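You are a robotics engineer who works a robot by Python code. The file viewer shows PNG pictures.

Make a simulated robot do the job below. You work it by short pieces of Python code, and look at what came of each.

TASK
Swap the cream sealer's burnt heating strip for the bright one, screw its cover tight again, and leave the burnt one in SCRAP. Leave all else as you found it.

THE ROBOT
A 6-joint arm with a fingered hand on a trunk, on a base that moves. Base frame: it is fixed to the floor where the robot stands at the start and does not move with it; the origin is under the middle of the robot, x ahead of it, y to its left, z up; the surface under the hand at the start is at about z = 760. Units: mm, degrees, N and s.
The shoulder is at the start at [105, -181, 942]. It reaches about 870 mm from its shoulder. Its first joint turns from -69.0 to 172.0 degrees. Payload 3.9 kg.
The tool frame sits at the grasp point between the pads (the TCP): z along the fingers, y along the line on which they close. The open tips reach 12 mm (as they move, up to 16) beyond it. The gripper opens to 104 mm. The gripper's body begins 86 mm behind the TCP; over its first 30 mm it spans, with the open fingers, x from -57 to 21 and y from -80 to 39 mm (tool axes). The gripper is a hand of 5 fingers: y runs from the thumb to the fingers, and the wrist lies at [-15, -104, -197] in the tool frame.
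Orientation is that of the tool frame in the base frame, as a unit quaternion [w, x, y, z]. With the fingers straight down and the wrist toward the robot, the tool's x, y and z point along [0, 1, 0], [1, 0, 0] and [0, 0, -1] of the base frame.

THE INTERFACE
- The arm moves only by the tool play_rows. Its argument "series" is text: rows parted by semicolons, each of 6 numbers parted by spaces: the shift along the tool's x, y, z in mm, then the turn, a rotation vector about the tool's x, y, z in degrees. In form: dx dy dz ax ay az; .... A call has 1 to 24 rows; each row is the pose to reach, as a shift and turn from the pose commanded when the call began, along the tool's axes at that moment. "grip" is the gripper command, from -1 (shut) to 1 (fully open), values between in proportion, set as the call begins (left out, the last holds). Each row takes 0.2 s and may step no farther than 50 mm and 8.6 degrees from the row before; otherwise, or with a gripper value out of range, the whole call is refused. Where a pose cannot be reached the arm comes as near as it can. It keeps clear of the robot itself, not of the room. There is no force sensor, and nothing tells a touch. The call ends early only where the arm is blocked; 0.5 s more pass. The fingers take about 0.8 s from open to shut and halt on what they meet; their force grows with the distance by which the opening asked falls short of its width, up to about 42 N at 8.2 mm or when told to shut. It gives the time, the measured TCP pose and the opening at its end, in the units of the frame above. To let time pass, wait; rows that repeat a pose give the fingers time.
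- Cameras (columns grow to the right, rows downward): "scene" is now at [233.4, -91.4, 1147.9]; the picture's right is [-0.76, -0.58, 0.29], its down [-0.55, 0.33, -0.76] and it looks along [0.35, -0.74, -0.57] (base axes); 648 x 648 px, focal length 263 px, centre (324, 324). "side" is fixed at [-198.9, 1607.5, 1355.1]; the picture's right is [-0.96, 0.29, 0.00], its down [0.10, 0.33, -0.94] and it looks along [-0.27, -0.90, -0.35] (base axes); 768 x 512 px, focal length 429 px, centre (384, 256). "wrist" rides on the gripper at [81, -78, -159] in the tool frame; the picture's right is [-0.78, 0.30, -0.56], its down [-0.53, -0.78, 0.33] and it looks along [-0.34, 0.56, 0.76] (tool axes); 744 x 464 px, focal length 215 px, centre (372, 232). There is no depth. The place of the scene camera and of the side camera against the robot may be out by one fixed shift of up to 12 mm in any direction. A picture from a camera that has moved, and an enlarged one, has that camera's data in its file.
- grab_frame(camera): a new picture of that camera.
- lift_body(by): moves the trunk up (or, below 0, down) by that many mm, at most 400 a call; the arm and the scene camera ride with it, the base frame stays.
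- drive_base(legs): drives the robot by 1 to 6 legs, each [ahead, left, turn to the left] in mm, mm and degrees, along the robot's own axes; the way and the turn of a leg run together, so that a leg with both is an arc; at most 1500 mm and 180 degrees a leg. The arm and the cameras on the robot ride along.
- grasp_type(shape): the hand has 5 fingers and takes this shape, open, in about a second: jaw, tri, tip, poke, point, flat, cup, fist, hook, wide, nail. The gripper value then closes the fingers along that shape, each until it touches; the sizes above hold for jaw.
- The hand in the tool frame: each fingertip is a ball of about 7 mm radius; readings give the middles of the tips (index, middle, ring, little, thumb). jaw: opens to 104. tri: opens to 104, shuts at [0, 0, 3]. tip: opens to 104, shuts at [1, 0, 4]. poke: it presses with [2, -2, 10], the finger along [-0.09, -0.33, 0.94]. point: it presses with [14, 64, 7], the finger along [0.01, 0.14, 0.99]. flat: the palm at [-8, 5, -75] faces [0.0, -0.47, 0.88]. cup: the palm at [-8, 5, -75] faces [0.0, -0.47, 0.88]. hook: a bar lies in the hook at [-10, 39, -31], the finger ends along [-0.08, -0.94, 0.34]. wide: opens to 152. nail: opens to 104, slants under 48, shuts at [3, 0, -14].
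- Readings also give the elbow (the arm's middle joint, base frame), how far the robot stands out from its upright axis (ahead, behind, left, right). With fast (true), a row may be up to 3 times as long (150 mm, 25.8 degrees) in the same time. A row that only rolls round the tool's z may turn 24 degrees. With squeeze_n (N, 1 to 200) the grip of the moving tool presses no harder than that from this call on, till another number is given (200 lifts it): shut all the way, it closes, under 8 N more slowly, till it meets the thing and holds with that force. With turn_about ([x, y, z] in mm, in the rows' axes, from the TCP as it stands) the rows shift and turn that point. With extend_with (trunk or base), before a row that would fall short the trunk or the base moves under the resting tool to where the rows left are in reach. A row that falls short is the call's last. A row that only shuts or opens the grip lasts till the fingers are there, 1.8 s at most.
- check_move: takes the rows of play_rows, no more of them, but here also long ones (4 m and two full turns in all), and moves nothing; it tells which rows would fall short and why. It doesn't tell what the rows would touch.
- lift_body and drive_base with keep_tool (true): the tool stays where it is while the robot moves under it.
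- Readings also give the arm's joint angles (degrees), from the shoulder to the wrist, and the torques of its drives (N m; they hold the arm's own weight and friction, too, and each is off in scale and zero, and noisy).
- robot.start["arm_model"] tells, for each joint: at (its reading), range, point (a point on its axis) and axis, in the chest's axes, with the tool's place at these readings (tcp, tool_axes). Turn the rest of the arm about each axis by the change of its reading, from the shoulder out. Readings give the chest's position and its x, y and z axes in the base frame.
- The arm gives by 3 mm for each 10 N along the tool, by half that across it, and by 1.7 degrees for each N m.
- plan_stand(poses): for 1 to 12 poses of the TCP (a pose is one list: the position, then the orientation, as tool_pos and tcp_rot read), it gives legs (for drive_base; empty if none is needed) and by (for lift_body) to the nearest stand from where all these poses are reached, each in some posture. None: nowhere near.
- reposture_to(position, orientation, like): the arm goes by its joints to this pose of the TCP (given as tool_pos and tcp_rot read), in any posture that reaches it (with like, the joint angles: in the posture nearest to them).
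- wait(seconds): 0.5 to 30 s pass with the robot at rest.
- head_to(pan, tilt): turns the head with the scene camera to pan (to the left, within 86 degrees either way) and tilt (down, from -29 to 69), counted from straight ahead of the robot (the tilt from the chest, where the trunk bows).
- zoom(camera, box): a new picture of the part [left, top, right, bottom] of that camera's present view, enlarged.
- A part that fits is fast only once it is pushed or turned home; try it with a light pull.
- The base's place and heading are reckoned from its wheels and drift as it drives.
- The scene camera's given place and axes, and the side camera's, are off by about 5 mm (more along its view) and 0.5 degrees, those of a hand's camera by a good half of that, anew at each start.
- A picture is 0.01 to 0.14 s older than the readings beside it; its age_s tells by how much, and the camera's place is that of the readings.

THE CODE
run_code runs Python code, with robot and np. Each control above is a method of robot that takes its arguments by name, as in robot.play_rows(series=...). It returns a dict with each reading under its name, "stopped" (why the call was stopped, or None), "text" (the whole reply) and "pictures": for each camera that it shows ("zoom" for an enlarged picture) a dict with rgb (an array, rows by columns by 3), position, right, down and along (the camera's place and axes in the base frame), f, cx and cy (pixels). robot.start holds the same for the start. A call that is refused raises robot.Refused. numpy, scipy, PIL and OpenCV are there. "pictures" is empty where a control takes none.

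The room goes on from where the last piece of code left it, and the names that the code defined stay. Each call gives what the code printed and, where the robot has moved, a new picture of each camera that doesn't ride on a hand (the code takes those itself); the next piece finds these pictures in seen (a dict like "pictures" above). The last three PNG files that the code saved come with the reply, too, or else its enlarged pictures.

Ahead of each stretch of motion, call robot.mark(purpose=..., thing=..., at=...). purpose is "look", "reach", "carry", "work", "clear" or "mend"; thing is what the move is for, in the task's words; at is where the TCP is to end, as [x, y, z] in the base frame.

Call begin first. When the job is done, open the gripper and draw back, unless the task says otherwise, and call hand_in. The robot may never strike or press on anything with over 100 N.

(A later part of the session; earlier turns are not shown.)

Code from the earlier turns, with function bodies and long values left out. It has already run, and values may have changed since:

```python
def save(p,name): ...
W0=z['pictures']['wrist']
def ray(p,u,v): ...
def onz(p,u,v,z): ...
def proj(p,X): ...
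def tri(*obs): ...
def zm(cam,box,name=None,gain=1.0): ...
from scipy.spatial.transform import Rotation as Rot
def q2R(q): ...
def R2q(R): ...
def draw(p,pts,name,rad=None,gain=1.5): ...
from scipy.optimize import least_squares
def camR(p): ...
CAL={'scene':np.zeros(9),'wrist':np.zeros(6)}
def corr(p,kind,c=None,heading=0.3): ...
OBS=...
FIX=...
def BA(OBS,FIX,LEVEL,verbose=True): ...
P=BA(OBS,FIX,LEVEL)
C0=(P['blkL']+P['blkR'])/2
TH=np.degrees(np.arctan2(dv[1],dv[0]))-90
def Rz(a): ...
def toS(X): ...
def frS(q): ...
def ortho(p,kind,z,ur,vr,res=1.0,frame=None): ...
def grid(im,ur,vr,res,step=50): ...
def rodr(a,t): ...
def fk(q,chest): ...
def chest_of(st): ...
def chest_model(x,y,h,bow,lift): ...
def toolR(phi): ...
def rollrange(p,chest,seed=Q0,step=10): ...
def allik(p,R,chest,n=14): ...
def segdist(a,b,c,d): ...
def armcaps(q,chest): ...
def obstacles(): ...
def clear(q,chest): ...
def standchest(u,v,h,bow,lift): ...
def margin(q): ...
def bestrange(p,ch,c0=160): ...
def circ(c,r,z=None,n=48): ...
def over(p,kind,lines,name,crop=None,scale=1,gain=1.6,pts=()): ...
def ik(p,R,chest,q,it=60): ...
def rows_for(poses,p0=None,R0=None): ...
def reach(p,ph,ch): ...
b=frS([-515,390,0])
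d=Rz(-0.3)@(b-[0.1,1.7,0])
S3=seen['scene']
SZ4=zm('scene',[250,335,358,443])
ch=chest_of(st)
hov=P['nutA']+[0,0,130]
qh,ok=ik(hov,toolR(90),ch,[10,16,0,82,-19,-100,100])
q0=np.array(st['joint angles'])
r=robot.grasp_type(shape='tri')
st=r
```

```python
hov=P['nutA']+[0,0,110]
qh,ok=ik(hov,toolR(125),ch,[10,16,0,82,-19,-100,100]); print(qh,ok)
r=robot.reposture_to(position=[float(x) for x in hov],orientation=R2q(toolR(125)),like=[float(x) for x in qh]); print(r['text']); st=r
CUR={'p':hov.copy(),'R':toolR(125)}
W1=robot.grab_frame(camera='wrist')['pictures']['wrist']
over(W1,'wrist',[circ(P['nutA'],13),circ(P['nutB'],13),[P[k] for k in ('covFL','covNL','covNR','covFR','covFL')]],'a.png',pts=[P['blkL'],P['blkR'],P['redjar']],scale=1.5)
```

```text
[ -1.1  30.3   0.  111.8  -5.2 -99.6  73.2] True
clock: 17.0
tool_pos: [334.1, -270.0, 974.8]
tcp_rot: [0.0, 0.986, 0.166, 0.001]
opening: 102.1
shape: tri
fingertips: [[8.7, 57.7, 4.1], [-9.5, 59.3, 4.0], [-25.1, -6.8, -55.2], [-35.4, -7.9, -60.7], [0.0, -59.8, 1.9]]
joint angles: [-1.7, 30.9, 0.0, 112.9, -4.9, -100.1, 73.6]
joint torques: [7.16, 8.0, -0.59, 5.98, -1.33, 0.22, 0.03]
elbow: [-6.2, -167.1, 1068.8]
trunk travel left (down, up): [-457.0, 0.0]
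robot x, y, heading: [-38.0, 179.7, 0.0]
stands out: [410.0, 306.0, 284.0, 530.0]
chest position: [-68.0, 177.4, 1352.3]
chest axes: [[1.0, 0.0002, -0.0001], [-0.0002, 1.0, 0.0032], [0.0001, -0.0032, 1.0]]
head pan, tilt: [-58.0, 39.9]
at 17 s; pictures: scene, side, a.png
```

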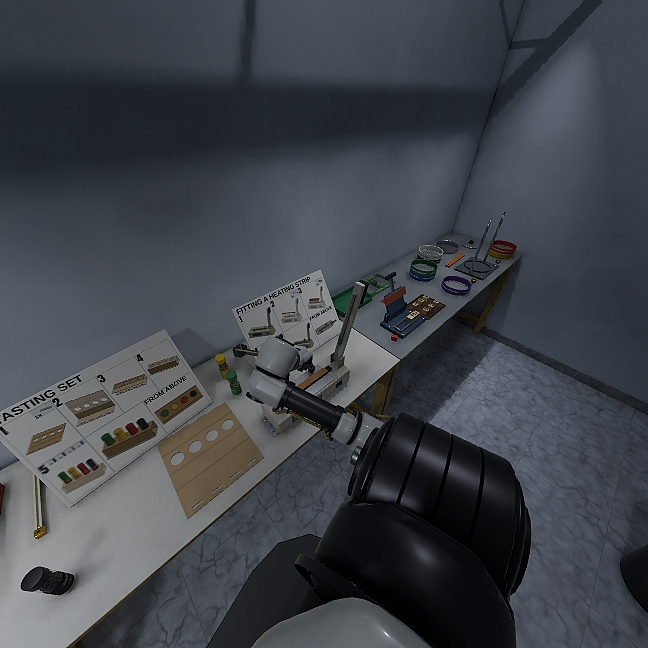

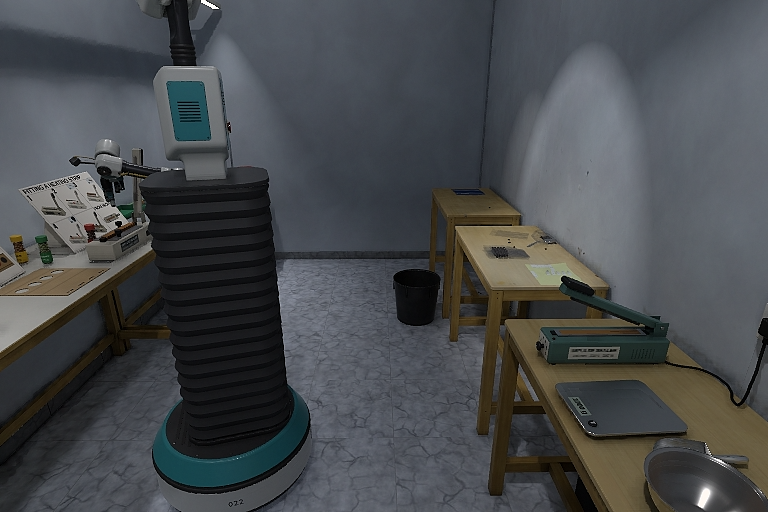

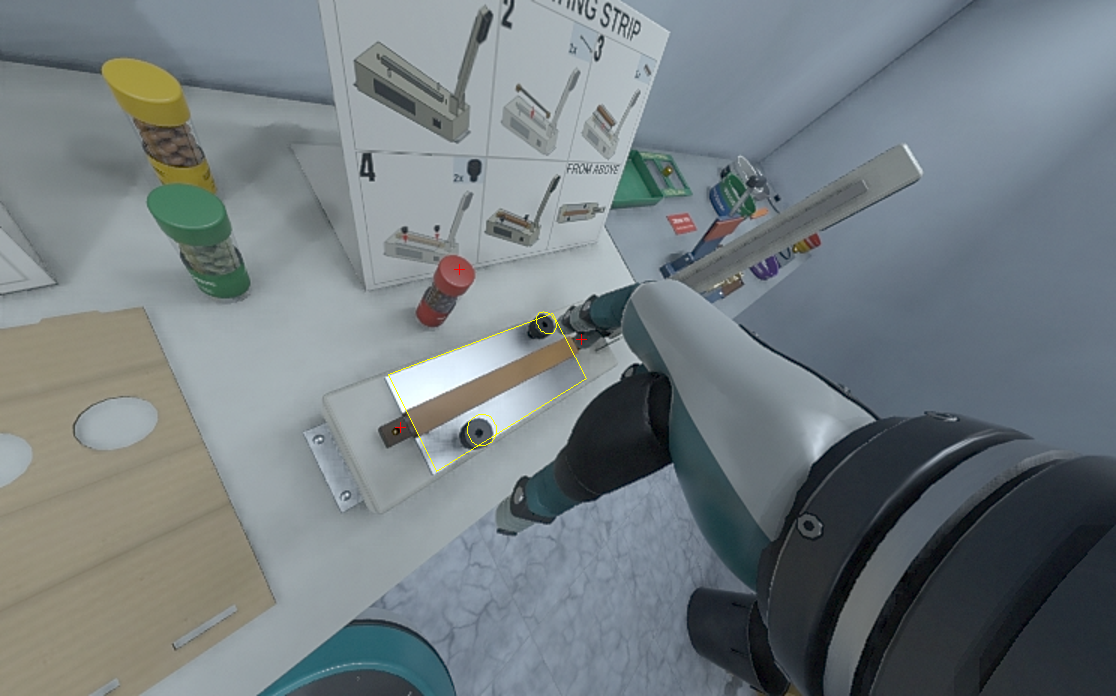

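```python
WZ3=zm('wrist',[235,240,359,318],'a.png',1.5); WZ4=zm('wrist',[290,195,414,273],'b.png',1.5)
for p in (WZ3,WZ4): print({k:proj(corr(p,'wrist'),P[k]).round(0).tolist() for k in ('blkL','nutA','nutB','covFL','covNL','covNR','covFR','barFL','barNL','barFR','barNR','blkL1','blkL2')})
```

```text
{'blkL': [193.0, 268.0], 'nutA': [518.0, 277.0], 'nutB': [773.0, -148.0], 'covFL': [148.0, 56.0], 'covNL': [337.0, 440.0], 'covNR': [931.0, 74.0], 'covFR': [796.0, -183.0], 'barFL': [231.0, 185.0], 'barNL': [281.0, 288.0], 'barFR': [872.0, -102.0], 'barNR': [907.0, -35.0], 'blkL1': [130.0, 249.0], 'blkL2': [169.0, 329.0]}
{'blkL': [-134.0, 536.0], 'nutA': [191.0, 545.0], 'nutB': [446.0, 120.0], 'covFL': [-179.0, 324.0], 'covNL': [10.0, 708.0], 'covNR': [604.0, 342.0], 'covFR': [469.0, 85.0], 'barFL': [-97.0, 453.0], 'barNL': [-46.0, 556.0], 'barFR': [545.0, 165.0], 'barNR': [580.0, 232.0], 'blkL1': [-198.0, 516.0], 'blkL2': [-158.0, 597.0]}
at 17 s; pictures: a.png, b.png
```

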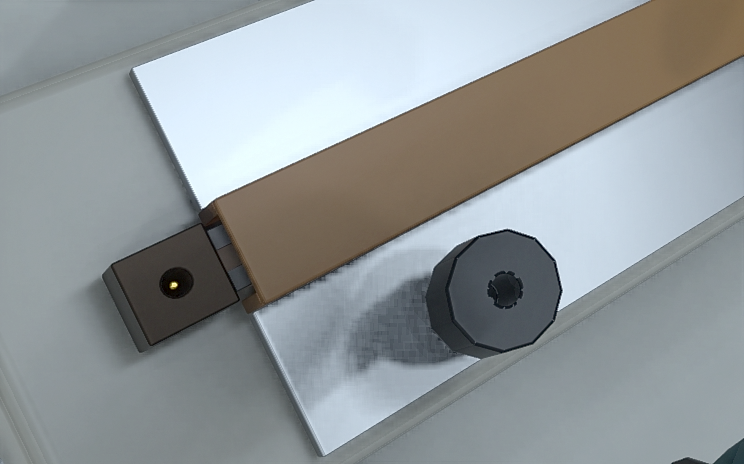

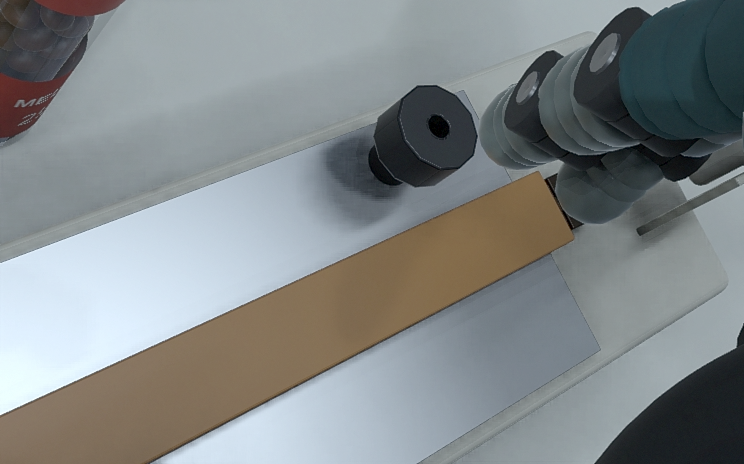

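```python
M={k:toS(P[k]) for k in P}
MOD=dict(blkL=[0,112,846.8],blkR=[0,-112,846.8],nutA=[-33,60,864.4],nutB=[33,-60,864.4],covFL=[45.8,99.6,835.9],covNL=[-45.8,99.6,835.9],covFR=[45.8,-99.6,835.9],covNR=[-45.8,-99.6,835.9],
 barFL=[11.8,99.6,849],barNL=[-11.8,99.6,849],barFR=[11.8,-99.6,849],barNR=[-11.8,-99.6,849],blkL1=[8.9,120.5,846.8],blkL2=[-8.9,120.5,846.8],blkL3=[-8.9,102.7,846.8],blkL4=[8.9,102.7,846.8])
MOD={k:np.array(v,float) for k,v in MOD.items()}
DZ=0.0
def frS(q): return Rz(TH)@np.array(q,float)+[C0[0],C0[1],DZ]
def toS(X): return Rz(-TH)@(np.array(X)-[C0[0],C0[1],DZ])
def fitS(ob,setit=True):
    global C0,TH,DZ
    def res(x):
        return np.concatenate([proj(corr(p,k),Rz(x[3])@(MOD[n] if isinstance(n,str) else np.array(n,float))+x[:3])-[u,v] for n,p,k,u,v in ob])
    s=least_squares(res,[C0[0],C0[1],DZ,TH],loss='soft_l1',f_scale=2)
    print('fit',np.round(s.x,2).tolist(),'change',np.round(s.x-[C0[0],C0[1],DZ,TH],2).tolist(),'res',res(s.x).round(1).tolist())
    if setit: C0=np.array([s.x[0],s.x[1],0]);DZ=s.x[2];TH=s.x[3]
    return s.x
OB1=[(n,WZ3,'wrist',*uv) for n,uv in dict(blkL=(176,283),nutA=(505,289),covFL=(133,68),covNL=(325,453),barFL=(214,199),barNL=(266,304),blkL1=(111,263),blkL2=(149,345),blkL4=(201,223),blkL3=(239,301)).items()]+\
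 [(n,WZ4,'wrist',*uv) for n,uv in dict(nutB=(438,126),covFR=(463,90),covNR=(600,349),barFR=(538,171),barNR=(574,239)).items()]
S_first=(C0.copy(),TH)
fitS(OB1)
print(frS(MOD['nutA']),frS(MOD['nutB']))
```

```text
fit [349.98, -331.98, 0.72, -15.96] change [-0.02, 4.15, 0.72, 0.05] res [-0.4, -0.2, 0.8, 0.7, -2.1, -0.1, -2.0, 3.4, -0.4, 0.3, -0.9, -0.8, 0.0, 0.4, 2.3, 0.7, 1.6, -2.1, 2.4, -1.6, 0.7, 0.1, -0.4, -0.2, -0.6, 0.7, -0.5, -0.5, -0.3, 0.1]
[ 334.8 -265.2  865.1] [ 365.2 -398.7  865.1]
at 17 s; pictures: none, as the robot has not moved
```

```python
from scipy.spatial.transform import Slerp
def G(op): return float(np.clip(op/52.-1,-1,1))
def short(r):
    R=q2R(r['tcp_rot']); y=Rz(-TH)@R[:,1]
    print('t',r['clock'],'stop',r['stopped'],'S',toS(r['tool_pos']),'phi %.1f'%(np.degrees(np.arctan2(-y[1],-y[0]))%360),'err',np.array(r['tool_pos'])-CUR['p'],np.degrees(Rot.from_matrix(CUR['R'].T@R).as_rotvec()),'open',r['opening'])
    print('  tips',[r['fingertips'][i] for i in (0,1,4)],'q',r['joint angles'],'tq',r['joint torques'])
def play(poses,grip=None,quiet=False,**kw):
    global st
    for i in range(0,len(poses),24):
        part=poses[i:i+24]
        a=dict(kw)
        if grip is not None and i==0: a['grip']=grip
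        r=robot.play_rows(series=rows_for(part),**a); st=r
        if r['stopped']:
            CUR['p']=np.array(r['tool_pos']);CUR['R']=q2R(r['tcp_rot']); print(r['text']); raise RuntimeError('stopped: '+str(r['stopped']))
        CUR['p']=np.array(part[-1][0],float);CUR['R']=part[-1][1].copy()
    if not quiet: short(r)
    return r
def seg(a,b,mm=30,deg=7.5):
    ang=np.degrees(np.linalg.norm(Rot.from_matrix(a[1].T@b[1]).as_rotvec())); n=int(max(1,np.ceil(np.linalg.norm(b[0]-a[0])/mm-1e-6),np.ceil(ang/deg-1e-6)))
    rv=Rot.from_matrix(a[1].T@b[1]).as_rotvec()
    return [(a[0]+(b[0]-a[0])*s,a[1]@Rot.from_rotvec(rv*s).as_matrix()) for s in np.arange(1,n+1)/n]
def path(*wps,start=None):
    a=start or (CUR['p'],CUR['R']); out=[]
    for w in wps:
        out+=seg(a,(np.array(w[0],float),w[1]),*w[2:]); a=out[-1]
    return out
def sim(poses,show=False):
    ch=chest_of(st); q=np.array(st['joint angles']); worst=(1e9,);mm=1e9
    for p,R in poses:
        q,ok=ik(p,R,ch,q); c=clear(q,ch); worst=min(worst,c); mm=min(mm,margin(q))
        if not ok: print('no IK at',toS(p),q)
    print('clear',worst,'margin',round(mm),'end q',q)
OFF=np.array([-0.3,0.7,0])
def nutpose(c,z,ph):
    R=toolR(ph); return (frS([c[0],c[1],z])-R@OFF,R)
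def wshot(): return robot.grab_frame(camera='wrist')['pictures']['wrist']
def wz(X,name=None,w=124,gain=1.5):
    W=wshot(); u,v=proj(corr(W,'wrist'),X); h=w*464/744
    u=np.clip(u,w/2,744-w/2); v=np.clip(v,h/2,464-h/2)
    return zm('wrist',[round(u-w/2),round(v-h/2),round(u-w/2)+w,round(v-h/2)+round(h)],name,gain)
def nutlines(c,z): 
    X=frS([c[0],c[1],z]); return [circ(X,12.8),circ(X,3.4),circ(X-[0,0,15],12.8),circ(X-[0,0,28.5],7)]
A=MOD['nutA'];B=MOD['nutB']
ps=path(nutpose(A,888,90)); sim(ps)
robot.mark(purpose='reach',thing='near thumb nut of the cover',at=[float(x) for x in nutpose(A,866,90)[0]])
play(ps,grip=G(46))
WZ5=wz(frS(A),w=186); over(WZ5,'wrist',nutlines(A,864.4),'a.png',pts=[frS(MOD[k]) for k in MOD])
```

```text
clear (np.float64(188.93873046243596), 'hand', 'lever') margin 11 end q [   9.2   16.9    0.    86.6  -20.  -103.8   98.3]
t 18.7 stop None S [-33.3  61.8 888.6] phi 90.2 err [-0.2  1.2  0.6] [ 0.1 -0.  -0.2] open 46.0
  tips [[9.1, 30.6, 4.9], [-9.2, 29.8, 4.1], [0.3, -30.7, 2.6]] q [8.7, 17.0, 0.0, 87.6, -20.0, -104.1, 98.3] tq [9.7, 6.62, -0.46, 6.96, -1.37, -0.07, 0.0]
at 19 s; pictures: scene, side, a.png
```

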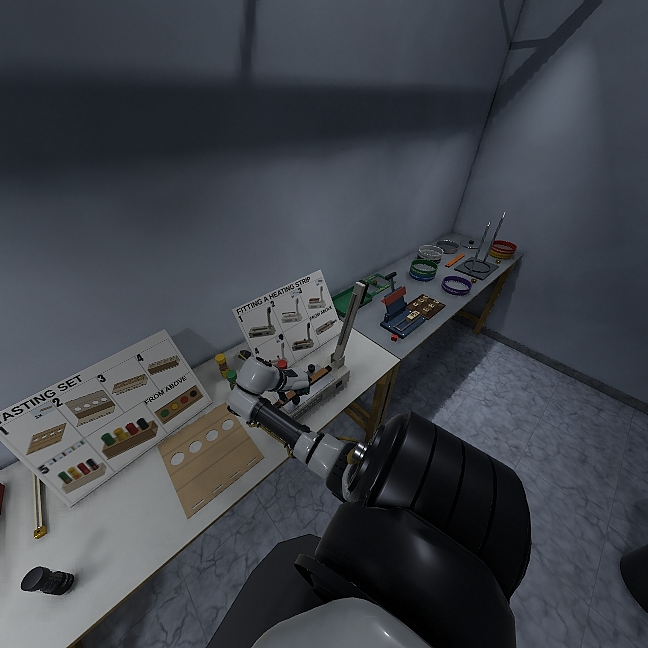

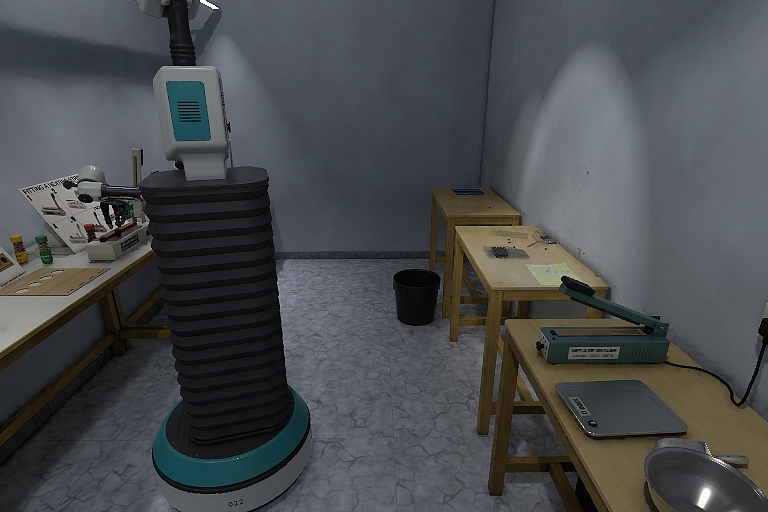

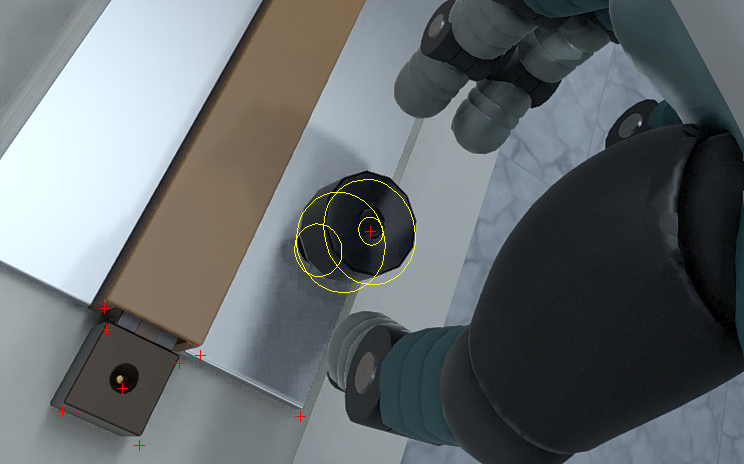

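```python
def tipsW(r): 
    R=q2R(r['tcp_rot']); return [np.array(r['tool_pos'])+R@np.array(t) for t in r['fingertips']]
OB2=[(n,WZ5,'wrist',*uv) for n,uv in dict(nutA=(371,223),blkL=(124,378),blkL1=(63,401),blkL2=(139,436),blkL3=(179,355),blkL4=(107,322),barFL=(107,301),barNL=(201,346),covNL=(302,408)).items()]
T5=tipsW(st)
OB0=[(o[0],o[1],o[2],o[3],o[4]) for o in OBS if o[0] in MOD and o[2]=='wrist']
VIEWS=[(0,OB0),(1,OB1),(1,OB2)]
WFIX=[f for f in FIX if f[2]=='wrist']+[(T5[0],WZ5,'wrist',419,91,3),(T5[1],WZ5,'wrist',478,127,3)]
def jointfit(VIEWS,WFIX,sp=0.4,sr=0.1,setit=True):
    global C0,TH,DZ
    ns=max(v[0] for v in VIEWS)+1; nv=len(VIEWS)
    x0=np.concatenate([CAL['wrist'],np.tile([C0[0],C0[1],DZ,TH],ns),np.zeros(6*nv)])
    def res(x):
        out=[]
        for j,(s,ob) in enumerate(VIEWS):
            S=x[6+4*s:10+4*s]; e=x[6+4*ns+6*j:12+4*ns+6*j]; Rs=Rz(S[3]); cache={}
            for n,p,k,u,v in ob:
                if id(p) not in cache: cache[id(p)]=corr(p,k,x[:6]+e)
                out+=list((proj(cache[id(p)],Rs@(MOD[n] if isinstance(n,str) else np.array(n,float))+S[:3])-[u,v])/1.5)
            out+=list(e/[sp,sp,sp,sr,sr,sr])
        for Y,p,k,u,v,s in WFIX: out+=list((proj(corr(p,k,x[:6]),Y)-[u,v])/s)
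        for s in range(1,ns): out.append((x[8+4*s]-x[8])/0.3)
        out+=list(x[:6]/[2.5,2.5,4,.3,.3,.3])
        return np.array(out)
    s=least_squares(res,x0,loss='soft_l1',f_scale=1.5); x=s.x
    print('cal',np.round(x[:6],2).tolist(),'S',np.round(x[6:6+4*ns].reshape(-1,4),2).tolist(),'rms %.2f'%np.sqrt(np.mean(res(x)**2)))
    print('view errs',np.round(x[6+4*ns:].reshape(-1,6),2).tolist())
    if setit:
        CAL['wrist']=x[:6]; S=x[6+4*(ns-1):6+4*ns]; C0=np.array([S[0],S[1],0]);DZ=S[2];TH=S[3]
    return x
jointfit(VIEWS,WFIX)
I=over(WZ5,'wrist',nutlines(A,864.4),'a.png',pts=[frS(MOD[k]) for k in MOD]+T5)
print(frS(A))
```

```text
cal [2.32, 0.53, 2.62, -0.12, -0.06, -0.01] S [[350.31, -336.81, -0.63, -16.07], [349.08, -333.27, -0.63, -16.01]] rms 0.67
view errs [[-0.0, 0.0, 0.01, -0.0, 0.0, -0.0], [0.25, -0.13, 0.18, 0.03, 0.04, -0.0], [-0.1, 0.28, -0.15, -0.08, -0.04, -0.0]]
[ 333.9 -266.5  863.8]
at 19 s; pictures: a.png
```

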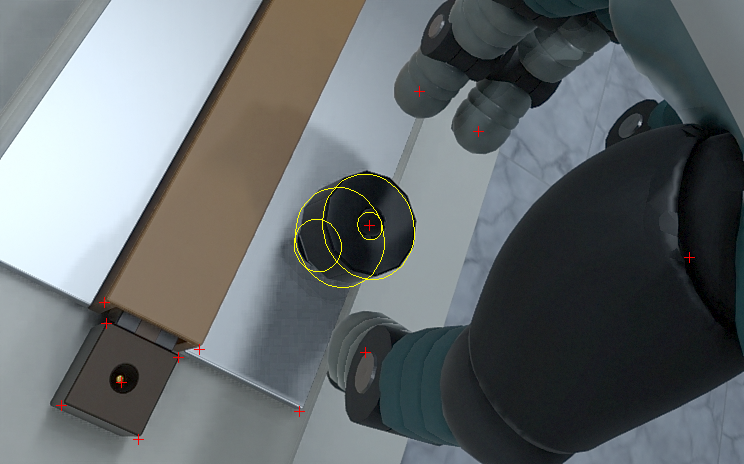

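```python
play(path(nutpose(A,862.5,90)+(14,)))
robot.mark(purpose='work',thing='near thumb nut: unscrew',at=[float(x) for x in nutpose(A,864,288)[0]])
play([(CUR['p'],CUR['R'])],grip=-1)
WZ6=wz(frS(A),w=186); over(WZ6,'wrist',nutlines(A,864.4),'a.png',pts=[frS(MOD[k]) for k in MOD]+tipsW(st))
```

```text
t 19.5 stop None S [-32.7  60.9 861.9] phi 89.8 err [ 0.   0.2 -0.6] [ 0.1 -0.   0.2] open 46.0
  tips [[9.1, 30.6, 4.9], [-9.2, 29.8, 4.1], [0.3, -30.7, 2.6]] q [8.6, 16.1, 0.0, 82.9, -20.4, -100.0, 100.4] tq [10.08, 5.7, -0.51, 6.61, -1.54, -0.05, 0.15]
t 21.4 stop None S [-30.8  61.5 862.6] phi 89.9 err [2.  0.2 0.1] [0.  0.  0.1] open 17.4
  tips [[7.0, 18.2, 3.8], [-8.7, 17.5, 4.3], [1.8, -13.5, 2.6]] q [8.7, 16.0, 0.0, 82.8, -20.6, -99.8, 100.4] tq [9.29, 5.41, -0.48, 6.25, -1.16, -0.91, -0.05]
at 21 s; pictures: scene, side, a.png
```

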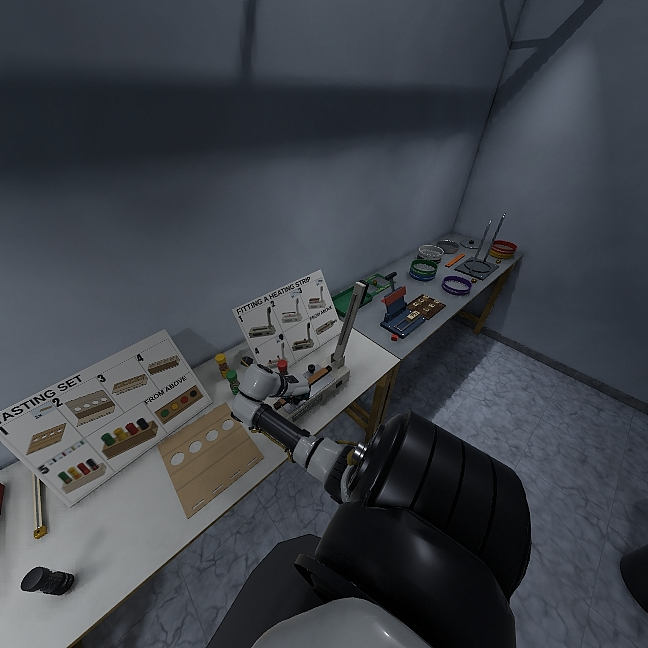

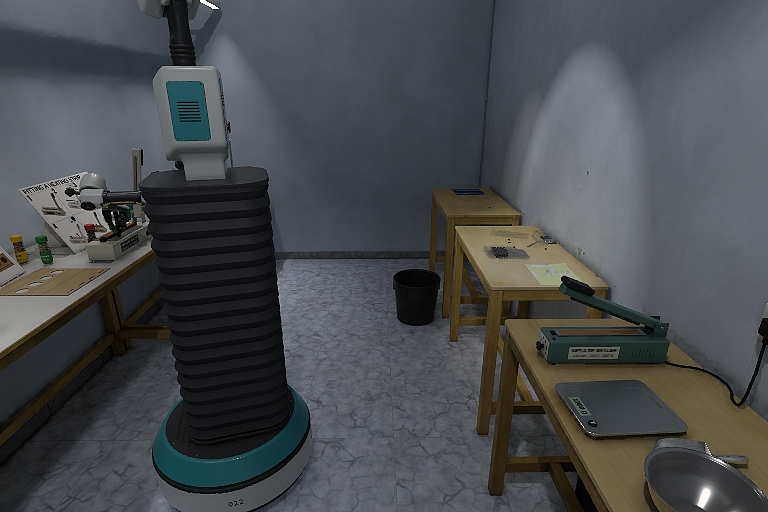

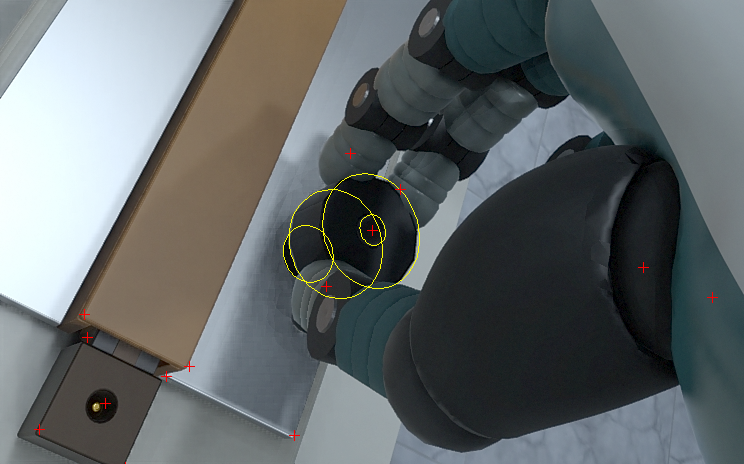

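```python
def stroke(c,ph0,ph1,z0,z1,step=8.3):
    n=int(np.ceil(abs(ph1-ph0)/step)); return [nutpose(c,z0+(z1-z0)*s,ph0+(ph1-ph0)*s) for s in np.arange(1,n+1)/n]
ps=stroke(A,90,288,862.5,863.5); sim(ps)
print(robot.check_move(series=rows_for(ps))['text'])
play(ps)
WZ7=wz(frS(A),w=186); over(WZ7,'wrist',nutlines(A,864.4),'a.png',pts=[frS(MOD[k]) for k in MOD]+tipsW(st),gain=2.2)
```

```text
clear (np.float64(98.18507292658657), 'j6', 'lever') margin 15 end q [  20.5   40.4    0.    61.7   72.5 -100.5 -107.2]
would fall short: row 22, 23, 24 (row 22: joint 5 at its end (1 is at the shoulder); short by 2.0 mm and 138.0 degrees; another posture of the arm reaches the last pose; with extend_with the robot looks for a place from which the rows are in reach)
fingertips at the last pose, as now bent (base frame): [[326.0, -250.0, 859.0], [343.0, -249.0, 859.0], [359.0, -273.0, 922.0], [370.0, -274.0, 928.0], [332.0, -280.0, 861.0]]
t 26.9 stop None S [-34.2  58.4 862.7] phi 288.1 err [-1.3 -0.5 -0.8] [-0.1  0.1 -0.1] open 0.0
  tips [[11.5, 17.3, 7.0], [-11.8, -15.9, -9.6], [8.6, 15.6, -6.0]] q [19.3, 40.8, 0.0, 63.9, 73.3, -100.4, -105.7] tq [11.44, 11.26, -0.45, 5.11, -0.12, -0.22, 0.09]
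at 28 s; pictures: scene, side, a.png
```

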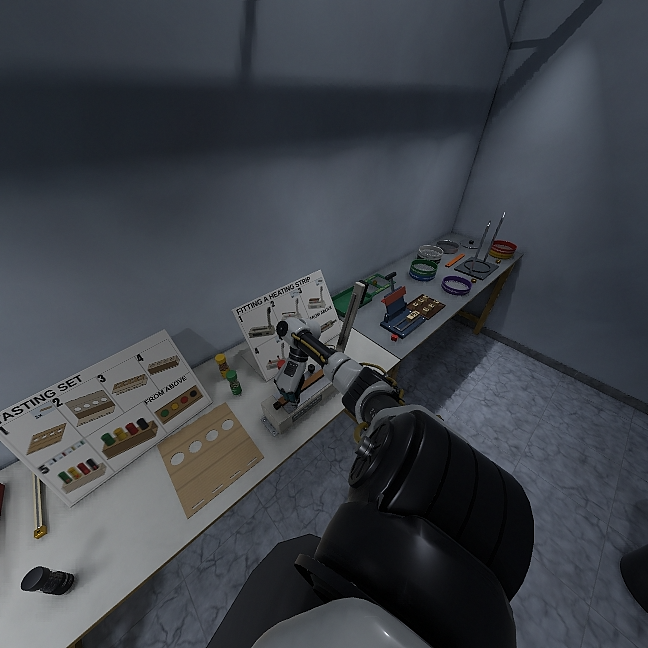

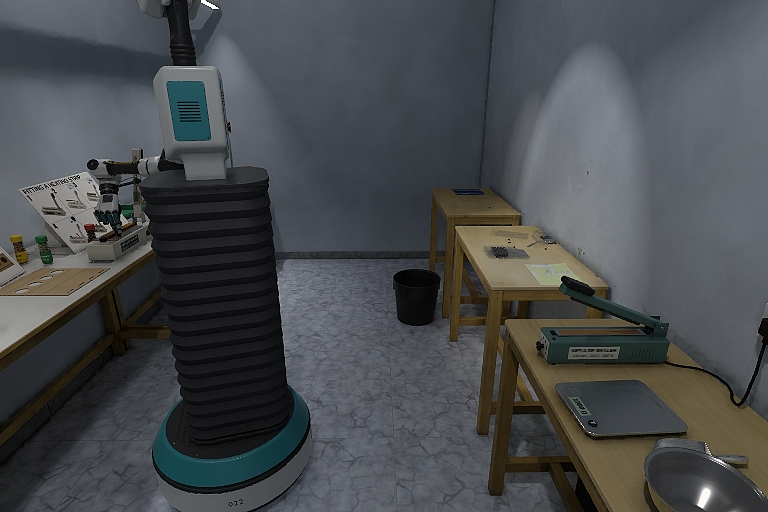

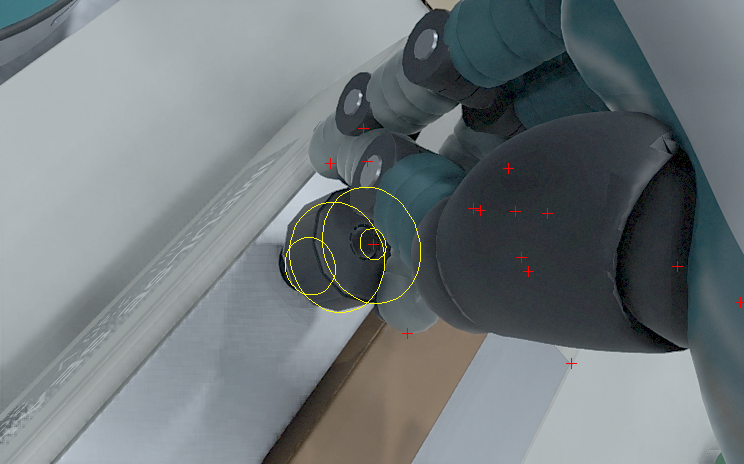

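```python
def rows_for(poses,p0=None,R0=None):
    p0=CUR['p'] if p0 is None else p0; R0=CUR['R'] if R0 is None else R0
    out=[];prev=np.zeros(3)
    for p,R in poses:
        rv=np.degrees(Rot.from_matrix(R0.T@R).as_rotvec()); n=np.linalg.norm(rv)
        if n>1e-6:
            alt=rv*(1-360/n)
            if np.linalg.norm(alt-prev)<np.linalg.norm(rv-prev): rv=alt
        prev=rv; out.append(' '.join('%.2f'%x for x in np.concatenate([R0.T@(p-p0),rv])))
    return '; '.join(out)
robot.mark(purpose='mend',thing='near thumb nut: free the slipped fingers',at=[float(x) for x in nutpose(A,880,288)[0]])
play(path(nutpose(A,880,288)+(6,)),grip=G(46))
WZ8=wz(frS(A),w=124); over(WZ8,'wrist',[],'a.png',pts=[frS(MOD[k]) for k in MOD if k[:3]!='nut']+tipsW(st),gain=2.2)
over(WZ8,'wrist',nutlines(A,864.4),'b.png',gain=2.2)
```

```text
t 29.3 stop None S [-33.9  57.  880. ] phi 288.0 err [-1.4 -1.9  0. ] [-0.   0.2  0. ] open 47.2
  tips [[9.5, 30.4, 4.1], [-8.8, 29.9, 4.3], [0.2, -31.3, 2.6]] q [18.0, 42.7, 0.0, 67.9, 75.9, -101.1, -102.6] tq [10.33, 12.63, -0.78, 5.7, 0.05, -0.06, 0.09]
at 29 s; pictures: scene, side, a.png, b.png
```

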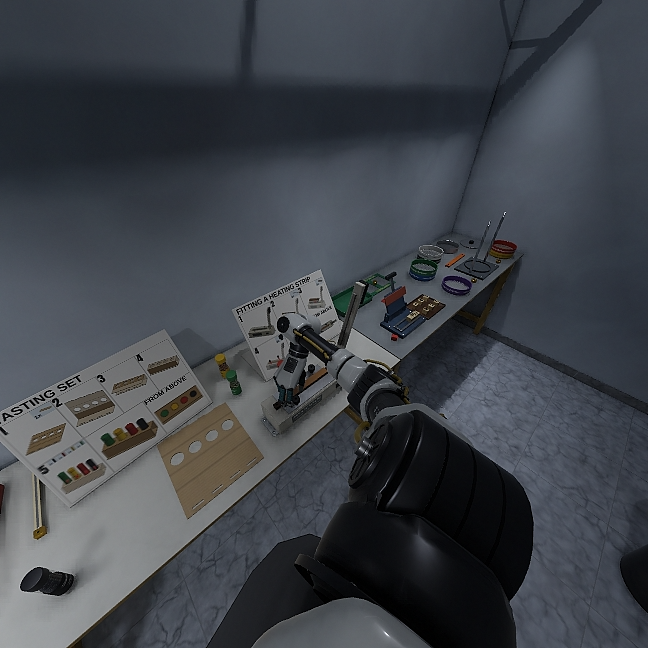

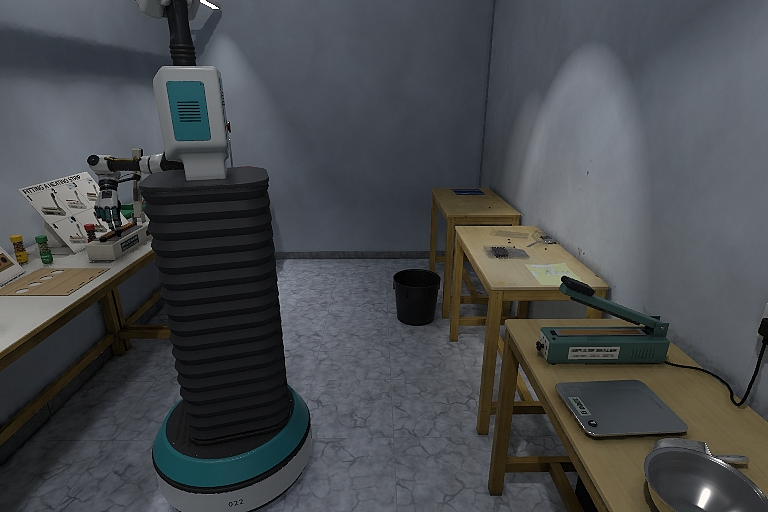

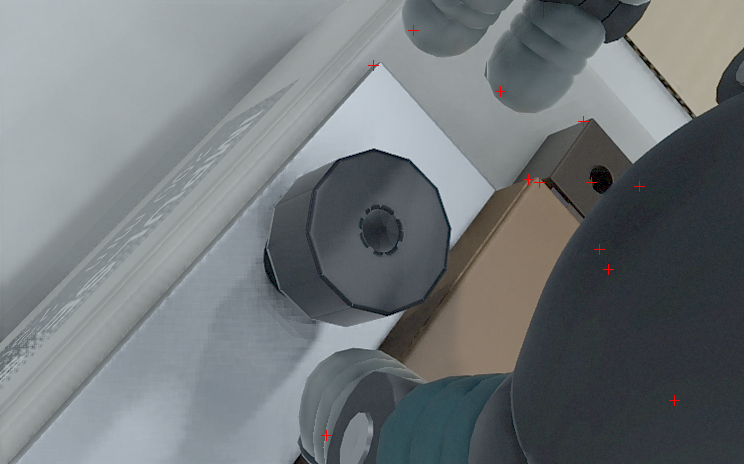

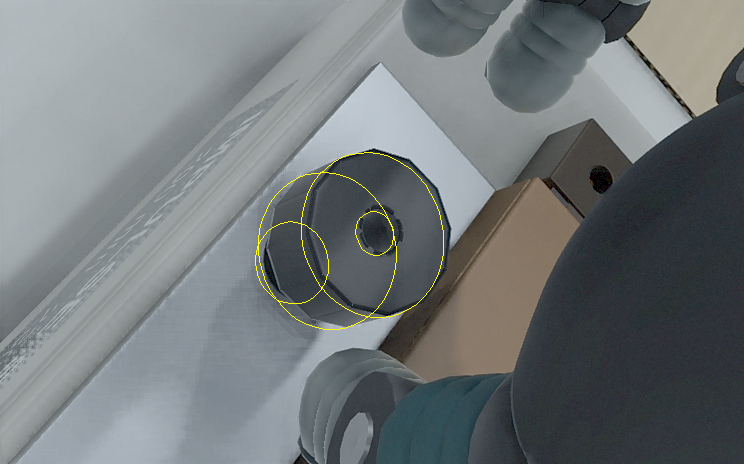

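```python
def phase(p,vs,z):
    X=np.array([toS(onz(corr(p,'wrist'),u,v,z+DZ)) for u,v in vs]); c=X.mean(0); d=X-c
    a=np.arctan2(d[:,1],d[:,0]); return c,np.linalg.norm(d,axis=1).mean(),np.degrees(np.angle(np.exp(12j*a).sum()))/12
print(phase(WZ3,[(507,229),(537,238),(557,262),(563,291),(556,320),(536,343),(506,351),(476,342),(455,317),(448,286),(456,258),(477,236)],864.4))
print(phase(WZ8,[(374,150),(409,161),(438,190),(451,230),(445,272),(422,302),(387,315),(350,305),(321,273),(308,231),(314,191),(339,161)],864.4))
for n,uv in dict(covNL=(380,63),barNL=(537,177),blkL2=(592,118),blkL=(600,179)).items(): print(n,toS(onz(corr(WZ8,'wrist'),*uv,MOD[n][2]+DZ))-MOD[n])
# camera place in the tool frame
r0=robot.start; Rt=q2R(r0['tcp_rot']); CAMT=Rt.T@(np.array(W0['position'])-r0['tool_pos']); CAMR=Rt.T@camR(W0); print(CAMT)
def toolfrom(p):
    R=camR(p)@CAMR.T; U,_,V=np.linalg.svd(R); R=U@V; return np.array(p['position'])-R@CAMT,R
for p in (WZ5,WZ6,WZ7,WZ8,wshot(),wshot()): print(toS(toolfrom(p)[0]),p['age_s'])
print(toS(CUR['p']))
```

```text
(array([-33.1,  60.3, 864.4]), np.float64(12.76308737338828), np.float64(0.07005505965433871))
(array([-32.5,  61.1, 864.4]), np.float64(12.899857622608126), np.float64(-13.968844434316603))
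covNL [0.6 1.5 0. ]
barNL [1.  1.9 0. ]
blkL2 [1.1 2.3 0. ]
blkL [1.  2.1 0. ]
[  81.3  -77.3 -158.9]
[-32.8  64.2 889.6] 0.024
[-31.6  65.  861.9] 0.041
[-34.7  60.2 865.3] 0.029
[-32.6  60.4 881.4] 0.027
[-32.6  60.4 881.4] 0.027
[-32.6  60.4 881.4] 0.027
[-33.1  59.2 880. ]
at 29 s; pictures: none, as the robot has not moved
```

```python
robot.mark(purpose='mend',thing='near thumb nut: grip anew',at=[float(x) for x in nutpose(A,860.5,90)[0]])
OFF=np.array([-0.3,1.0,0])
def roll(c,ph0,ph1,z,step=16):
    n=int(np.ceil(abs(ph1-ph0)/step)); p=CUR['p'].copy(); return [(p,toolR(ph0+(ph1-ph0)*s)) for s in np.arange(1,n+1)/n]
ps=roll(A,288,112,880); ps+=path(nutpose(A,860.5,90)+(7,),start=ps[-1]); sim(ps)
play(ps)
W9=wz(frS(A),w=186)
robot.mark(purpose='work',thing='near thumb nut: unscrew',at=[float(x) for x in nutpose(A,862,288)[0]])
play([(CUR['p'],CUR['R'])],grip=G(12),squeeze_n=18)
W10=wz(frS(A),'b.png',w=124,gain=2.4)
over(W9,'wrist',nutlines(A,864.4),'a.png',pts=[frS(MOD[k]) for k in MOD],gain=2.2)
play(stroke(A,90,131,860.5,860.7))
W11=wz(frS(A),'c.png',w=124,gain=2.4)
```

```text
clear (np.float64(103.60555814454787), 'j6', 'lever') margin 16 end q [  8.8  15.9   0.   81.7 -20.5 -98.8 100.5]
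t 32.6 stop None S [-33.2  61.4 860. ] phi 90.0 err [-0.4  0.5 -0.5] [ 0.1 -0.  -0. ] open 47.3
  tips [[9.5, 30.4, 4.1], [-8.8, 29.9, 4.3], [0.2, -31.3, 2.6]] q [8.2, 16.1, 0.0, 83.0, -20.4, -99.5, 100.5] tq [9.96, 5.66, -0.68, 6.1, -1.53, -0.17, 0.05]
t 34.2 stop None S [-33.3  60.9 860.4] phi 90.3 err [-0.6  0.  -0.1] [ 0.1 -0.  -0.3] open 19.2
  tips [[8.3, 17.4, 4.6], [-8.9, 17.3, 4.7], [0.6, -14.6, 2.4]] q [8.2, 16.1, 0.0, 83.1, -20.5, -99.5, 100.3] tq [10.09, 4.62, -0.32, 7.32, -1.04, -0.1, 0.0]
t 35.8 stop None S [-34.5  60.  861.9] phi 131.4 err [-1.3 -0.6  1.2] [ 0.   0.  -0.4] open 18.3
  tips [[8.3, 17.4, 4.6], [-10.0, 17.1, 3.8], [0.6, -14.6, 2.4]] q [-6.1, 22.9, 0.0, 97.5, -12.3, -77.4, 71.2] tq [7.11, 5.62, -0.65, 7.45, -0.54, 0.85, 0.11]
at 36 s; pictures: scene, side, b.png, a.png, c.png
```

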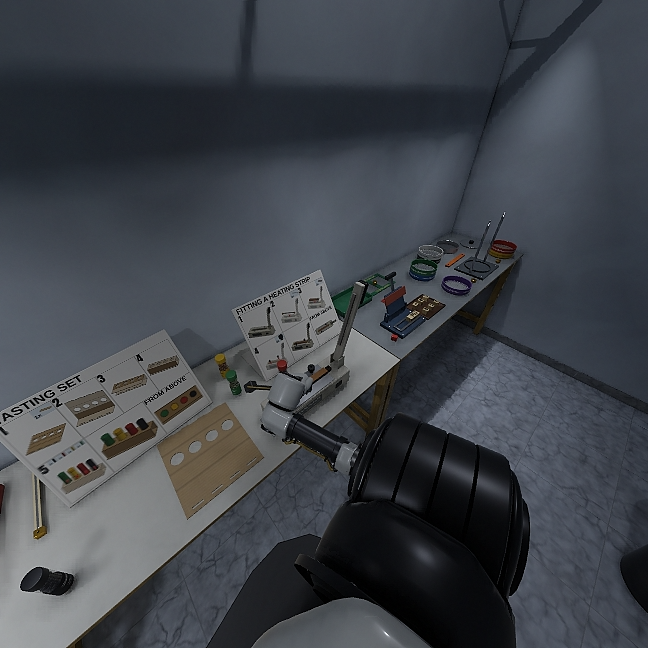

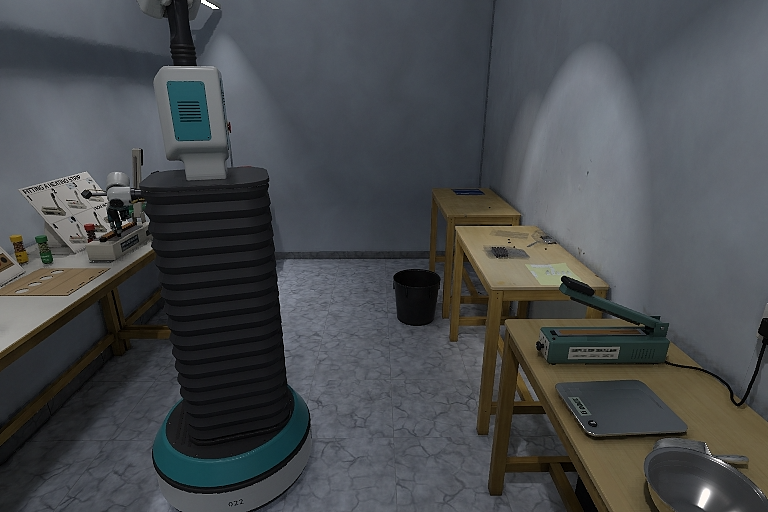

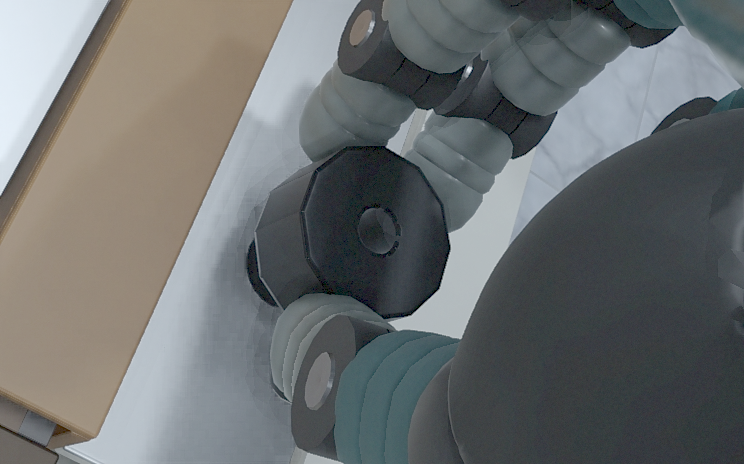

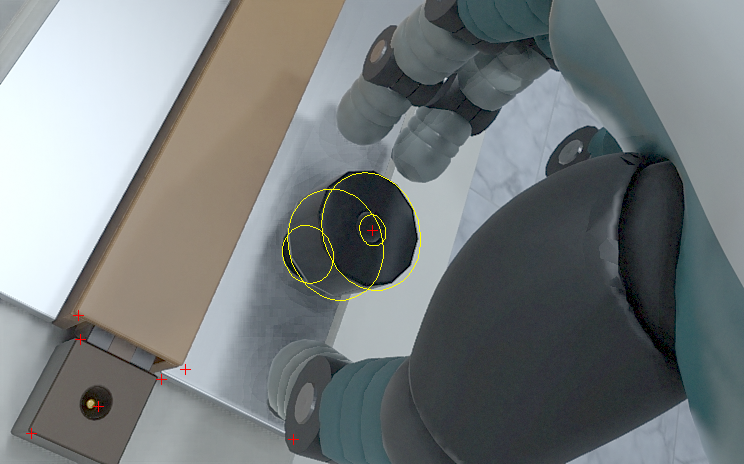

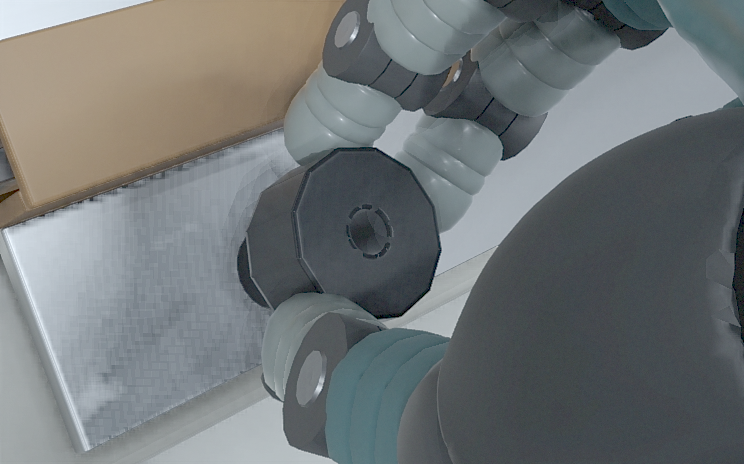

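```python
play(stroke(A,131,288,860.7,861.5))
W12=wz(frS(A),w=124); over(W12,'wrist',nutlines(A,864.4),'a.png',pts=[frS(MOD[k]) for k in MOD],gain=2.2)
```

```text
t 40.0 stop None S [-31.4  57.7 862.2] phi 287.7 err [ 1.2 -1.6  0.7] [-0.1 -0.3  0.3] open 17.9
  tips [[7.7, 14.5, 3.1], [-8.9, 14.9, 4.4], [1.1, -17.5, 2.4]] q [18.8, 41.1, 0.0, 64.2, 73.8, -99.6, -105.8] tq [10.9, 9.88, -0.65, 5.35, 0.55, -0.56, 0.11]
at 40 s; pictures: scene, side, a.png
```

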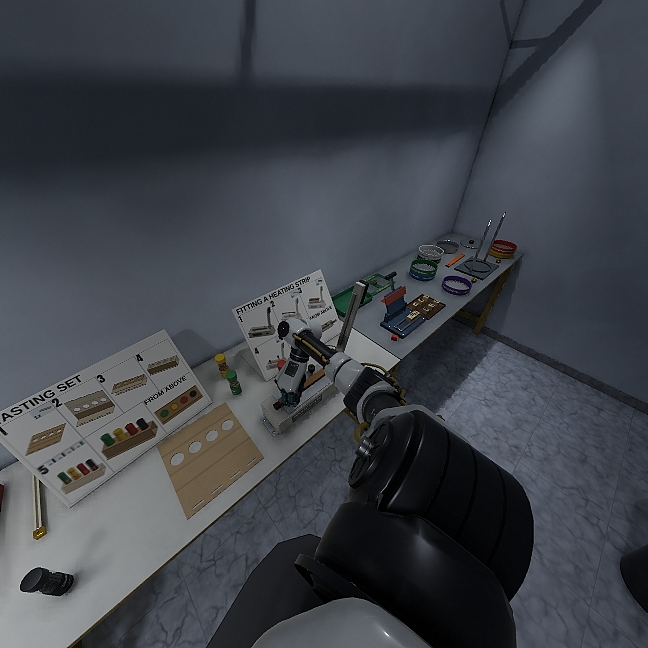

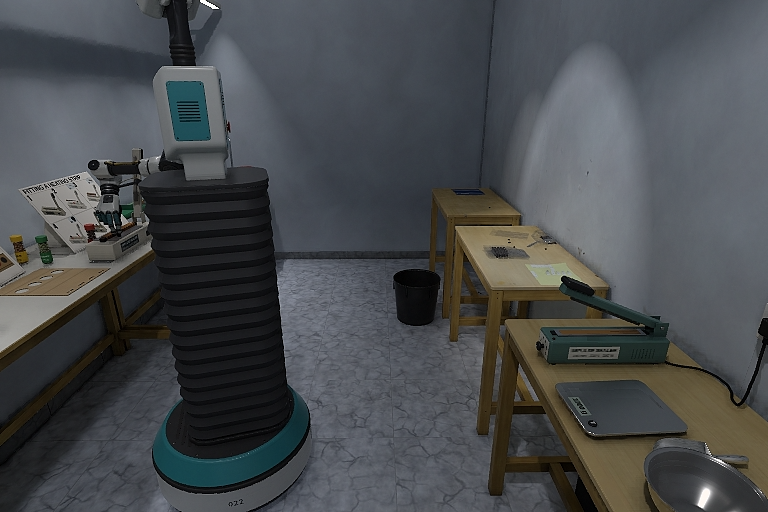

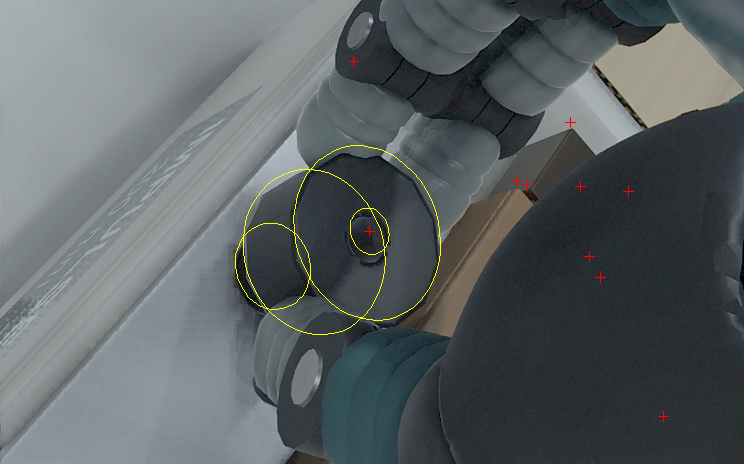

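```python
play(path(nutpose([A[0]+0.3,A[1]-0.8],864.5,288)))
W13=wz(frS(A),w=124); over(W13,'wrist',nutlines(A,864.4),'a.png',pts=[frS(MOD[k]) for k in MOD],gain=2.2)
```

```text
t 40.7 stop None S [-31.7  57.4 862.2] phi 287.7 err [ 0.7 -0.9 -2.3] [-0.1 -0.1  0.3] open 18.1
  tips [[7.7, 14.5, 3.1], [-8.9, 14.9, 4.4], [1.1, -17.5, 2.4]] q [19.0, 41.0, 0.0, 64.0, 73.6, -100.0, -105.7] tq [11.42, 12.78, -0.55, 6.2, 0.42, -0.91, 0.23]
at 41 s; pictures: scene, side, a.png
```

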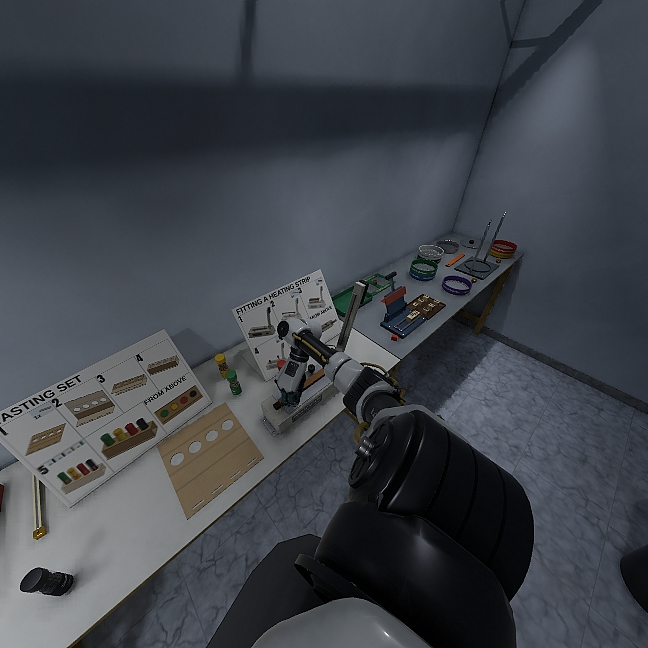

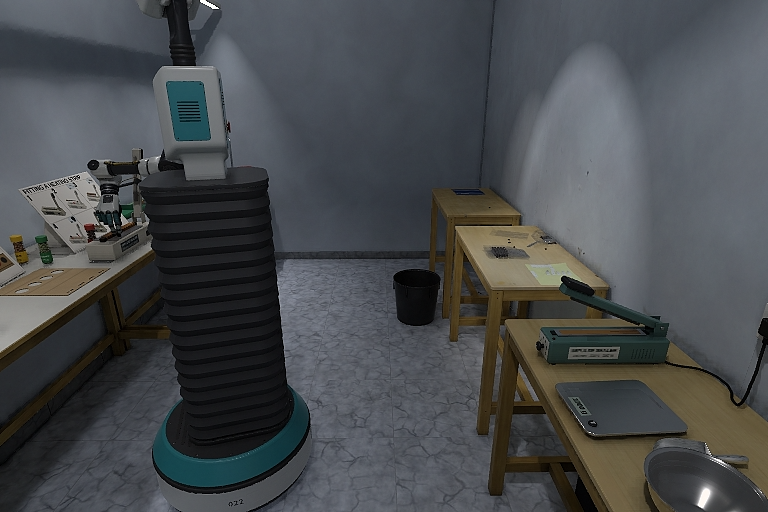

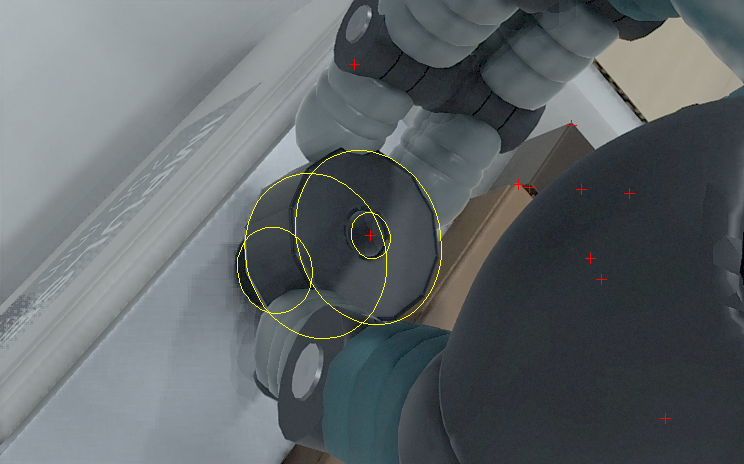

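```python
OFF=np.array([-0.3,0.4,0])
Ac=np.array([A[0]+0.3,A[1]-1.0])
def cycle(c,ph0,ph1,zg,zend,sq=18,op=42):
    # let go at ph1, swing back to ph0, grip, stroke to ph1
    s=np.sign(ph0-ph1)
    ps=[(CUR['p'],CUR['R'])]+roll(c,ph1,ph0-s*16,None,step=17); ps+=path(nutpose(c,zg,ph0),start=ps[-1])
    play(ps,grip=G(op),quiet=True)
    play([(CUR['p'],CUR['R'])],grip=G(12),squeeze_n=sq)
    n=int(np.ceil(abs(ph1-ph0)/8.3)); ss=np.arange(1,n+1)/n
    play([nutpose(c,zg+(zend-zg)*(0.25*t+0.75*t**4),ph0+(ph1-ph0)*t) for t in ss])
cycle(Ac,90,288,861,865.5)
W14=wz(frS(A),w=124); over(W14,'wrist',nutlines(A,864.4),'a.png',pts=[frS(MOD[k]) for k in MOD],gain=2.2)
```

```text
t 46.4 stop None S [-31.5  58.  861.6] phi 90.0 err [ 0.5 -1.6  0.6] [ 0.1  0.1 -0. ] open 20.0
  tips [[8.1, 16.6, 4.4], [-10.0, 15.0, 2.9], [0.0, -16.3, 1.8]] q [8.3, 16.3, 0.0, 83.0, -20.3, -99.5, 100.5] tq [9.4, 6.05, -0.55, 6.47, -1.56, -0.28, 0.04]
t 51.7 stop None S [-33.   58.1 863.8] phi 288.2 err [-0.2 -0.4 -1.7] [-0.1 -0.2 -0.2] open 19.6
  tips [[7.8, 15.9, 3.4], [-9.0, 15.0, 3.7], [1.2, -17.0, 3.6]] q [18.6, 41.3, 0.0, 64.9, 74.1, -100.0, -105.6] tq [13.0, 11.35, -0.63, 7.49, 1.1, -0.95, 0.22]
at 52 s; pictures: scene, side, a.png
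```

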